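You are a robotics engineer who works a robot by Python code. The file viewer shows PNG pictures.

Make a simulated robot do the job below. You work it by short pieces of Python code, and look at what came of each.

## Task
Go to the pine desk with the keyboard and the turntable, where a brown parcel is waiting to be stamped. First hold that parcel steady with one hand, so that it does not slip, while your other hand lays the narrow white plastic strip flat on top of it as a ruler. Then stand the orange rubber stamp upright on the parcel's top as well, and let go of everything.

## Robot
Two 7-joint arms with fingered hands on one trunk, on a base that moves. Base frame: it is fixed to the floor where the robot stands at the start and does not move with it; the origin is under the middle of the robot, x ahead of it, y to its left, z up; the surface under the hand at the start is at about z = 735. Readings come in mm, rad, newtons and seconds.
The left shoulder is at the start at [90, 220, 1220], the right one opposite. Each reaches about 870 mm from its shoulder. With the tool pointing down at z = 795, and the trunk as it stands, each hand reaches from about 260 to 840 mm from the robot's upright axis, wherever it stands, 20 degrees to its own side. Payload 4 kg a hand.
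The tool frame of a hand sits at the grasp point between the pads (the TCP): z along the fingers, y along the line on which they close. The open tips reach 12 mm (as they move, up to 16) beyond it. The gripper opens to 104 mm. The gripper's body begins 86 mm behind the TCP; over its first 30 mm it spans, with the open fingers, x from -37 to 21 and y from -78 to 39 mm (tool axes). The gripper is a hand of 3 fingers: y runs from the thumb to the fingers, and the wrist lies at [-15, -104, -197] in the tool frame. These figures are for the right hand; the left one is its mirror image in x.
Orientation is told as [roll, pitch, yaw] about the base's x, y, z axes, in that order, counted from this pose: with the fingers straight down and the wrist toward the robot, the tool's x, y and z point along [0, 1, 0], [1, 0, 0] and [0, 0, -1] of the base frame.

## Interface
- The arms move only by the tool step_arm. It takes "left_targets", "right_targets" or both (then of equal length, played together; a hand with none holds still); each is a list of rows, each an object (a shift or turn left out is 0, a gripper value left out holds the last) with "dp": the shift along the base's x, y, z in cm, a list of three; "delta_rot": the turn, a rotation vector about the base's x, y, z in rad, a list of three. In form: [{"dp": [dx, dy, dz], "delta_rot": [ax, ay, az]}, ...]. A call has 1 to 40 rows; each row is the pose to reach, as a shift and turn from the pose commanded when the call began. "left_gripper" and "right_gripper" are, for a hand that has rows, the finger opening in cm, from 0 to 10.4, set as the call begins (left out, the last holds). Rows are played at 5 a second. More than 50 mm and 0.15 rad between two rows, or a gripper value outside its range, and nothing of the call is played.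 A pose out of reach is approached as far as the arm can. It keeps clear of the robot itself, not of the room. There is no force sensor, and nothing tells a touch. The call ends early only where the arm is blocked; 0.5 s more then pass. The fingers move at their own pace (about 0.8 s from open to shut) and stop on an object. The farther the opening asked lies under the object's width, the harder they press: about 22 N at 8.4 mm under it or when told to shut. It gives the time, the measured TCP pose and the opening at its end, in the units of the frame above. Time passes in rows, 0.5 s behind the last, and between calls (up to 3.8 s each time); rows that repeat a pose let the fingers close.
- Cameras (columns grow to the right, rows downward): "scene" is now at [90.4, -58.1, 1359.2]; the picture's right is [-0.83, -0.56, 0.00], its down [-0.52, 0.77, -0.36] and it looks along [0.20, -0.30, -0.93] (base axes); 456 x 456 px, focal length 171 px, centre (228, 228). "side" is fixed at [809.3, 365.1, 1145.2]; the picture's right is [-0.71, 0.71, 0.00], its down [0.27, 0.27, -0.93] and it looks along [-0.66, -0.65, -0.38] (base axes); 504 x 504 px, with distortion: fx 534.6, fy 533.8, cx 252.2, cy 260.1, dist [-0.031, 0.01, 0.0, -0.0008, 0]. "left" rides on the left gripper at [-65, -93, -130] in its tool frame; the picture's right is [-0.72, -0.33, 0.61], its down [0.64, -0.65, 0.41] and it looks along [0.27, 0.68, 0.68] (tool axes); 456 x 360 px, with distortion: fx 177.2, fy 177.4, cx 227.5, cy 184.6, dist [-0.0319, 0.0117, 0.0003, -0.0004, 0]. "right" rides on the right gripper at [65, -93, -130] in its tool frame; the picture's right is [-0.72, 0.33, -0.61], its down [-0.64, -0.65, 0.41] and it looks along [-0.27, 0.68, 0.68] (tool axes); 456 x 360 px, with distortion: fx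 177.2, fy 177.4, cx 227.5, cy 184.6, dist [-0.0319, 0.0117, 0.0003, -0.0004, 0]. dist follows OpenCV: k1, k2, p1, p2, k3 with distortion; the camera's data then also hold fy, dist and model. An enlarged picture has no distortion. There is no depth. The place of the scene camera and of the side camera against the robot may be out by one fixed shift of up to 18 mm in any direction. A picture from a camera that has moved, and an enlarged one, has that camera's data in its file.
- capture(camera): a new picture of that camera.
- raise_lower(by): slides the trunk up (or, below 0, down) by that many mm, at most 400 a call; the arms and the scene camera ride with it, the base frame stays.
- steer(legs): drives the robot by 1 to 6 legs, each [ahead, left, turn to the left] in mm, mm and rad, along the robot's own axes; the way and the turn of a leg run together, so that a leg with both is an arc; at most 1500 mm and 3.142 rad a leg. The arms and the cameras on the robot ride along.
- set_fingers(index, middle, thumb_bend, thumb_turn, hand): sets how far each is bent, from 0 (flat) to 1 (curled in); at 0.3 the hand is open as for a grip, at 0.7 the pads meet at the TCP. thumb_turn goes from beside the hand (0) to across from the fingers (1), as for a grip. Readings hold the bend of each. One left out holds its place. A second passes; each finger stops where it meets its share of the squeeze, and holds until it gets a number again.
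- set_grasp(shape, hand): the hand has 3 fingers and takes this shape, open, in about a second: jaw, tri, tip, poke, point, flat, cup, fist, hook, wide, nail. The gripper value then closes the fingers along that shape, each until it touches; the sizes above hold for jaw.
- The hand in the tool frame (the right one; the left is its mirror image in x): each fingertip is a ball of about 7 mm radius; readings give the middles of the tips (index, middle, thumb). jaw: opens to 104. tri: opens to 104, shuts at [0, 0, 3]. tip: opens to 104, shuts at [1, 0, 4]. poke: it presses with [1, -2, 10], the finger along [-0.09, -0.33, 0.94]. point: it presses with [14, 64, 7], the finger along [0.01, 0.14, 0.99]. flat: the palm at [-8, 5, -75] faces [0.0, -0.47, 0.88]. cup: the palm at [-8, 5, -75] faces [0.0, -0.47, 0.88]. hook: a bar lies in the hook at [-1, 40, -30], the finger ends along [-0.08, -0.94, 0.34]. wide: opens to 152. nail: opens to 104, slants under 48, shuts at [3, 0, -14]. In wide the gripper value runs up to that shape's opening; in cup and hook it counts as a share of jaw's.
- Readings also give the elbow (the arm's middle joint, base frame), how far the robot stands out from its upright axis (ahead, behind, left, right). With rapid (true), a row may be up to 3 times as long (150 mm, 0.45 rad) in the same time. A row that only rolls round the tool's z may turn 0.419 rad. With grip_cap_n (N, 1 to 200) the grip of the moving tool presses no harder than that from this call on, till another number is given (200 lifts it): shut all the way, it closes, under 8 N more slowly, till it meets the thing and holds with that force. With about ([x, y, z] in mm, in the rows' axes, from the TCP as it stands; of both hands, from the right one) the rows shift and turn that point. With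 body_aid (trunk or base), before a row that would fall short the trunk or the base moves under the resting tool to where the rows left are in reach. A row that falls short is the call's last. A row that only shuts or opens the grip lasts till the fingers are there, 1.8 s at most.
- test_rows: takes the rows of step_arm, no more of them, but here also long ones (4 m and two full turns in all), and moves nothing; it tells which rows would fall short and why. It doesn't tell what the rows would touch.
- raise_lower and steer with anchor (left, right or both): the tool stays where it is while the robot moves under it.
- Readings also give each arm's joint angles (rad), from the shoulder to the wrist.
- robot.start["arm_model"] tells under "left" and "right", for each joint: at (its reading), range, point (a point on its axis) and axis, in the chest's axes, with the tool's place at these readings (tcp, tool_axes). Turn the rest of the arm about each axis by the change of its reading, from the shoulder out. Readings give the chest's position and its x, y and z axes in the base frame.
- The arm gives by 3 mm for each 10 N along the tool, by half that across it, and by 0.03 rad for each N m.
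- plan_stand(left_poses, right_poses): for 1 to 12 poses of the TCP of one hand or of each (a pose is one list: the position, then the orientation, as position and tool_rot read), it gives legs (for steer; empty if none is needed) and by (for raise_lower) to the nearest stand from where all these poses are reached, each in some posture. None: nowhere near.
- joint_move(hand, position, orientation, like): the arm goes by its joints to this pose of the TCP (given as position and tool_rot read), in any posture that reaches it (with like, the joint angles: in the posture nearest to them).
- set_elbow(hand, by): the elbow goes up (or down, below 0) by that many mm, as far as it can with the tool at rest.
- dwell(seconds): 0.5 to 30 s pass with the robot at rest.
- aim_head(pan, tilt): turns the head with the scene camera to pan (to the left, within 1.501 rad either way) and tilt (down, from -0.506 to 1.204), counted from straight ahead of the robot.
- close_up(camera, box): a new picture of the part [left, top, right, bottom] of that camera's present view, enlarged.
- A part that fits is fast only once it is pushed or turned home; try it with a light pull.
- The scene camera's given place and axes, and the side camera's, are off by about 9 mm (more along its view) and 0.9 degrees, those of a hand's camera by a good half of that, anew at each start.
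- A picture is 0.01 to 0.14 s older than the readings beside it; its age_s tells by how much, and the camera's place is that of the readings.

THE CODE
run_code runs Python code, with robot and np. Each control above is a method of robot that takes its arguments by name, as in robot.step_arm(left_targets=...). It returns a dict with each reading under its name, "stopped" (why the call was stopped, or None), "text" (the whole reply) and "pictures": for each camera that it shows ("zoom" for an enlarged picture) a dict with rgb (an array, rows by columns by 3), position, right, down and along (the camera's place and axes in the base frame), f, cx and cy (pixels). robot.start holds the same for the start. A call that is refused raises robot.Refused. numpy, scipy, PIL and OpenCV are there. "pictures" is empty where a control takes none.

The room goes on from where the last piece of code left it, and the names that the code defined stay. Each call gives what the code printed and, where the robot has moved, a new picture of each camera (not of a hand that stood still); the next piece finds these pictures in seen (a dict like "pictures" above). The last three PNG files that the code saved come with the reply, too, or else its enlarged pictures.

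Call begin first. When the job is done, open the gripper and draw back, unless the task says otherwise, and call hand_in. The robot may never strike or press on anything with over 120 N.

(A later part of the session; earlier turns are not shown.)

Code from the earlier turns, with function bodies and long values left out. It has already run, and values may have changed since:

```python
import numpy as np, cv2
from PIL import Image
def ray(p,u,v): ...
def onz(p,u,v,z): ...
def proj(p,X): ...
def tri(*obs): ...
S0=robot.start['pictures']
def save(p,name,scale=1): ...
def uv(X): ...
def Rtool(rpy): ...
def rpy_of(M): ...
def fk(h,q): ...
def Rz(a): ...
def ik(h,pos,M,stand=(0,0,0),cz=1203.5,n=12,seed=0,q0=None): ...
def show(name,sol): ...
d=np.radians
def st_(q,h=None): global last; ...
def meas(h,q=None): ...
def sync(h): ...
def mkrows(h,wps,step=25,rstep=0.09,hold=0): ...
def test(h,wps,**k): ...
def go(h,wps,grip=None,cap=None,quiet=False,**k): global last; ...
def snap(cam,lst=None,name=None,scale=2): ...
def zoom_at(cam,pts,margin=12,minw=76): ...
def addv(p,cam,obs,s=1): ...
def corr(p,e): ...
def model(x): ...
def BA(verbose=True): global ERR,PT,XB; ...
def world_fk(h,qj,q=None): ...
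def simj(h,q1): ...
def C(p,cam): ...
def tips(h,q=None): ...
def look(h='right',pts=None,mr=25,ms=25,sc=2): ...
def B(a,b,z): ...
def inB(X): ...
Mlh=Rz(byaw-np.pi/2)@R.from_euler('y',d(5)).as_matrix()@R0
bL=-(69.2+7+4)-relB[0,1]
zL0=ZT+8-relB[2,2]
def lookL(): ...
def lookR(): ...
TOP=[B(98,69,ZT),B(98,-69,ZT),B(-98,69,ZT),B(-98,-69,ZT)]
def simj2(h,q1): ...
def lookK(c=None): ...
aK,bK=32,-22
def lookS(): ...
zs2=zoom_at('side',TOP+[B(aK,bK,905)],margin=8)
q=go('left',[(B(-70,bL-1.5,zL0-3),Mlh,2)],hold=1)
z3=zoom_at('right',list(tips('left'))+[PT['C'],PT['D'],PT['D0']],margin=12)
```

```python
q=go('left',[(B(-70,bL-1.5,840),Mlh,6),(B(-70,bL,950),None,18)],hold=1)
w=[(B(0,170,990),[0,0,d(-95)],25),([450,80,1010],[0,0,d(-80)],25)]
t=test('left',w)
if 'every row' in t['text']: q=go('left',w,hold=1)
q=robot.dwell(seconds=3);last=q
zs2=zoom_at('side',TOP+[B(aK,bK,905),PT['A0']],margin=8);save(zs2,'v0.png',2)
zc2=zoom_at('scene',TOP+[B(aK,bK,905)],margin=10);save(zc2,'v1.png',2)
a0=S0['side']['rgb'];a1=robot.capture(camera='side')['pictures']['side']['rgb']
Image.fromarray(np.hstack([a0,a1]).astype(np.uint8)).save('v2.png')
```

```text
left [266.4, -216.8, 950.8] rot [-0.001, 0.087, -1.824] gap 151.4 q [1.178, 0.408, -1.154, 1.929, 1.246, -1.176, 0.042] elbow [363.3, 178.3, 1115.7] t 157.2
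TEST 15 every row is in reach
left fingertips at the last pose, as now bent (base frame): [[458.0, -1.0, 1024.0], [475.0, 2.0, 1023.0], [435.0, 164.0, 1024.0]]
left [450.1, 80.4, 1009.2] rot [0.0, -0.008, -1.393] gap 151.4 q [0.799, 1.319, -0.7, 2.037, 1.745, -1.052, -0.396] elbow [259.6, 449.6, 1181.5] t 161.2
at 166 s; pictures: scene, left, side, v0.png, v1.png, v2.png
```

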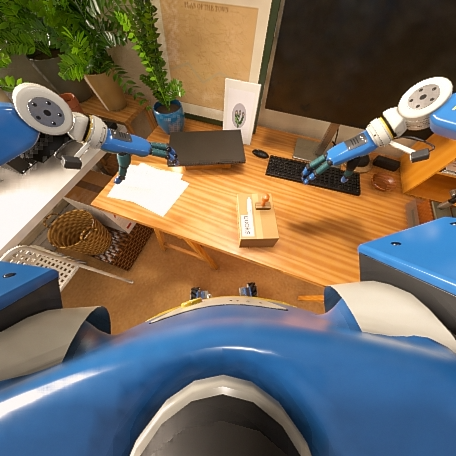

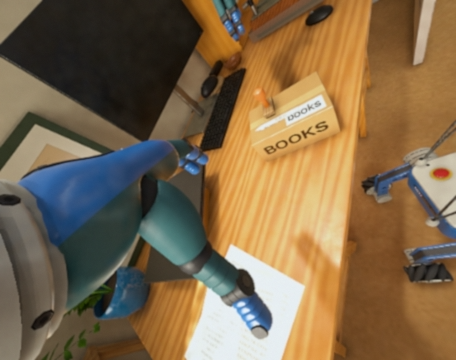

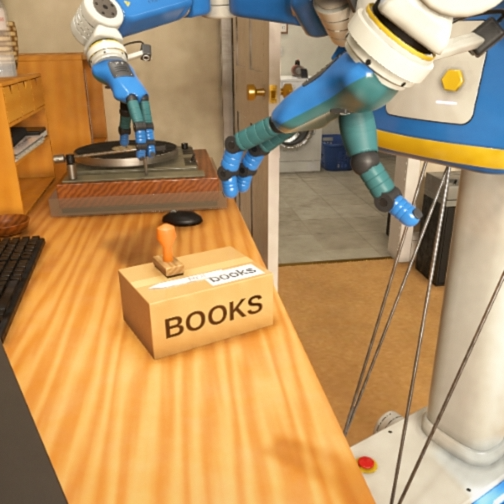

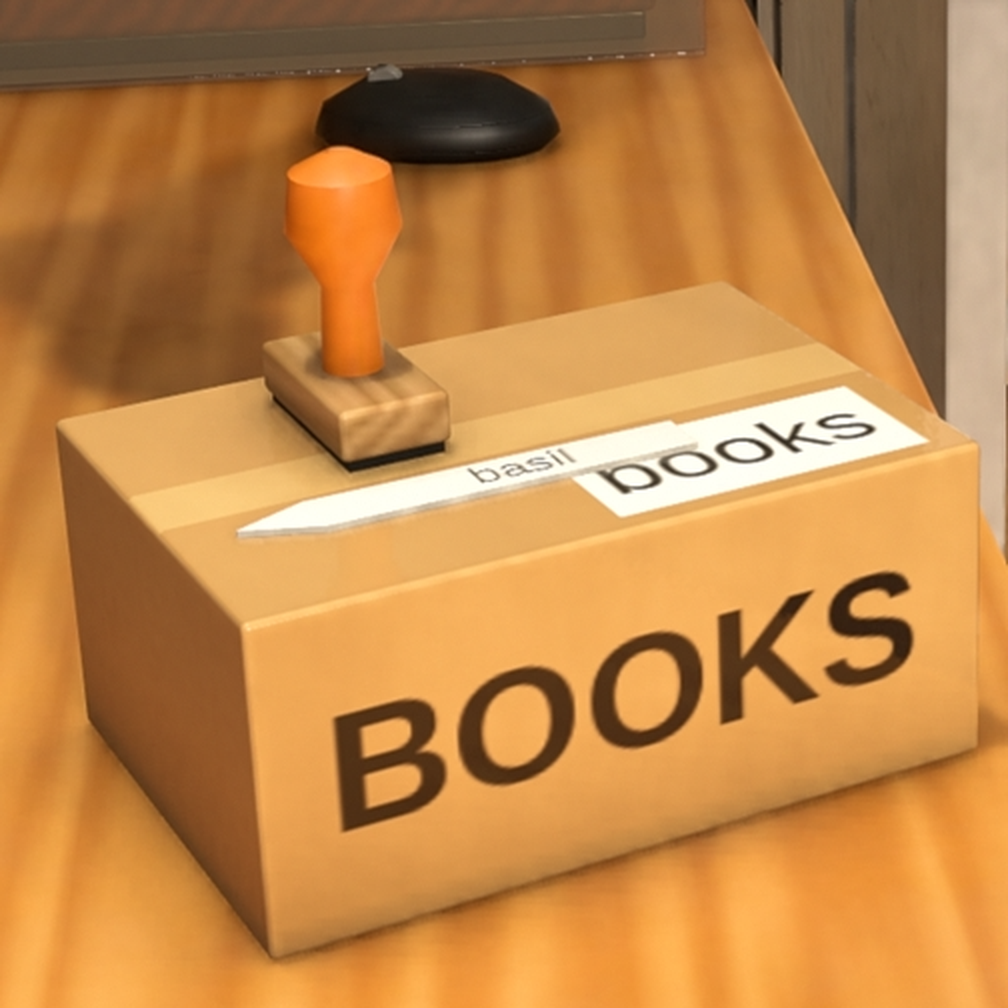

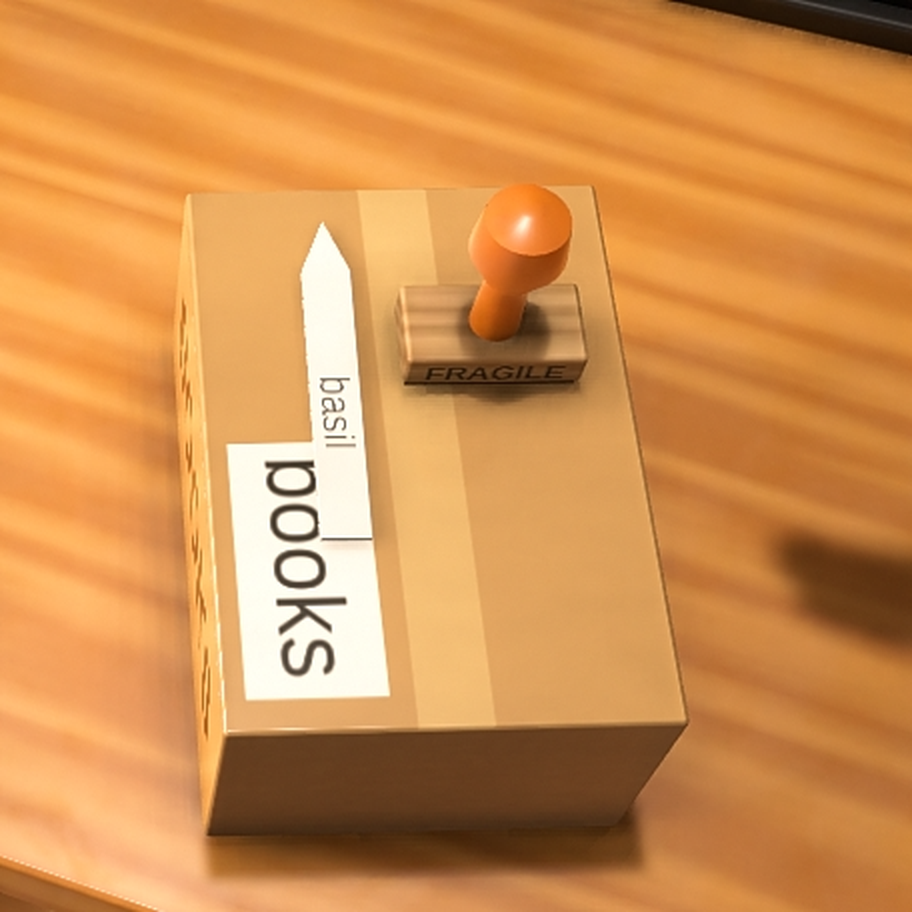

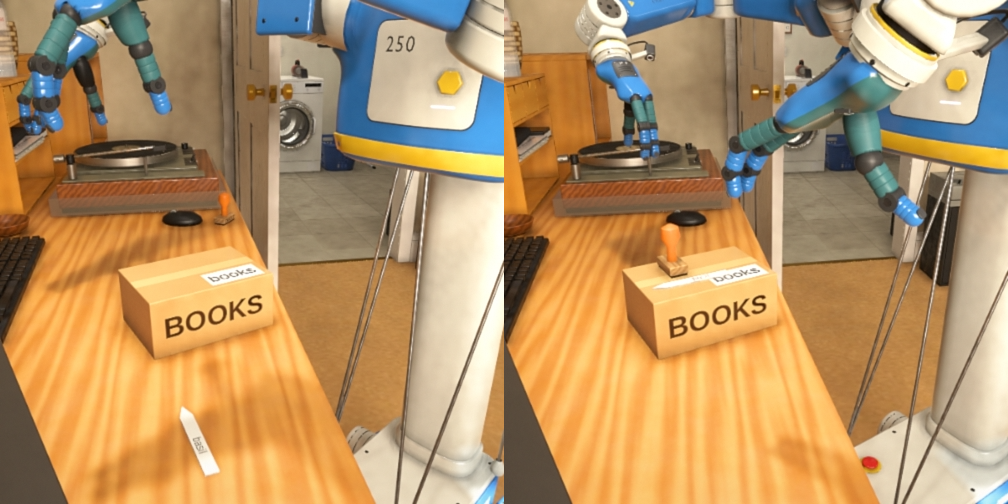

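Request:
hand_in()

```text
Handed in.
```

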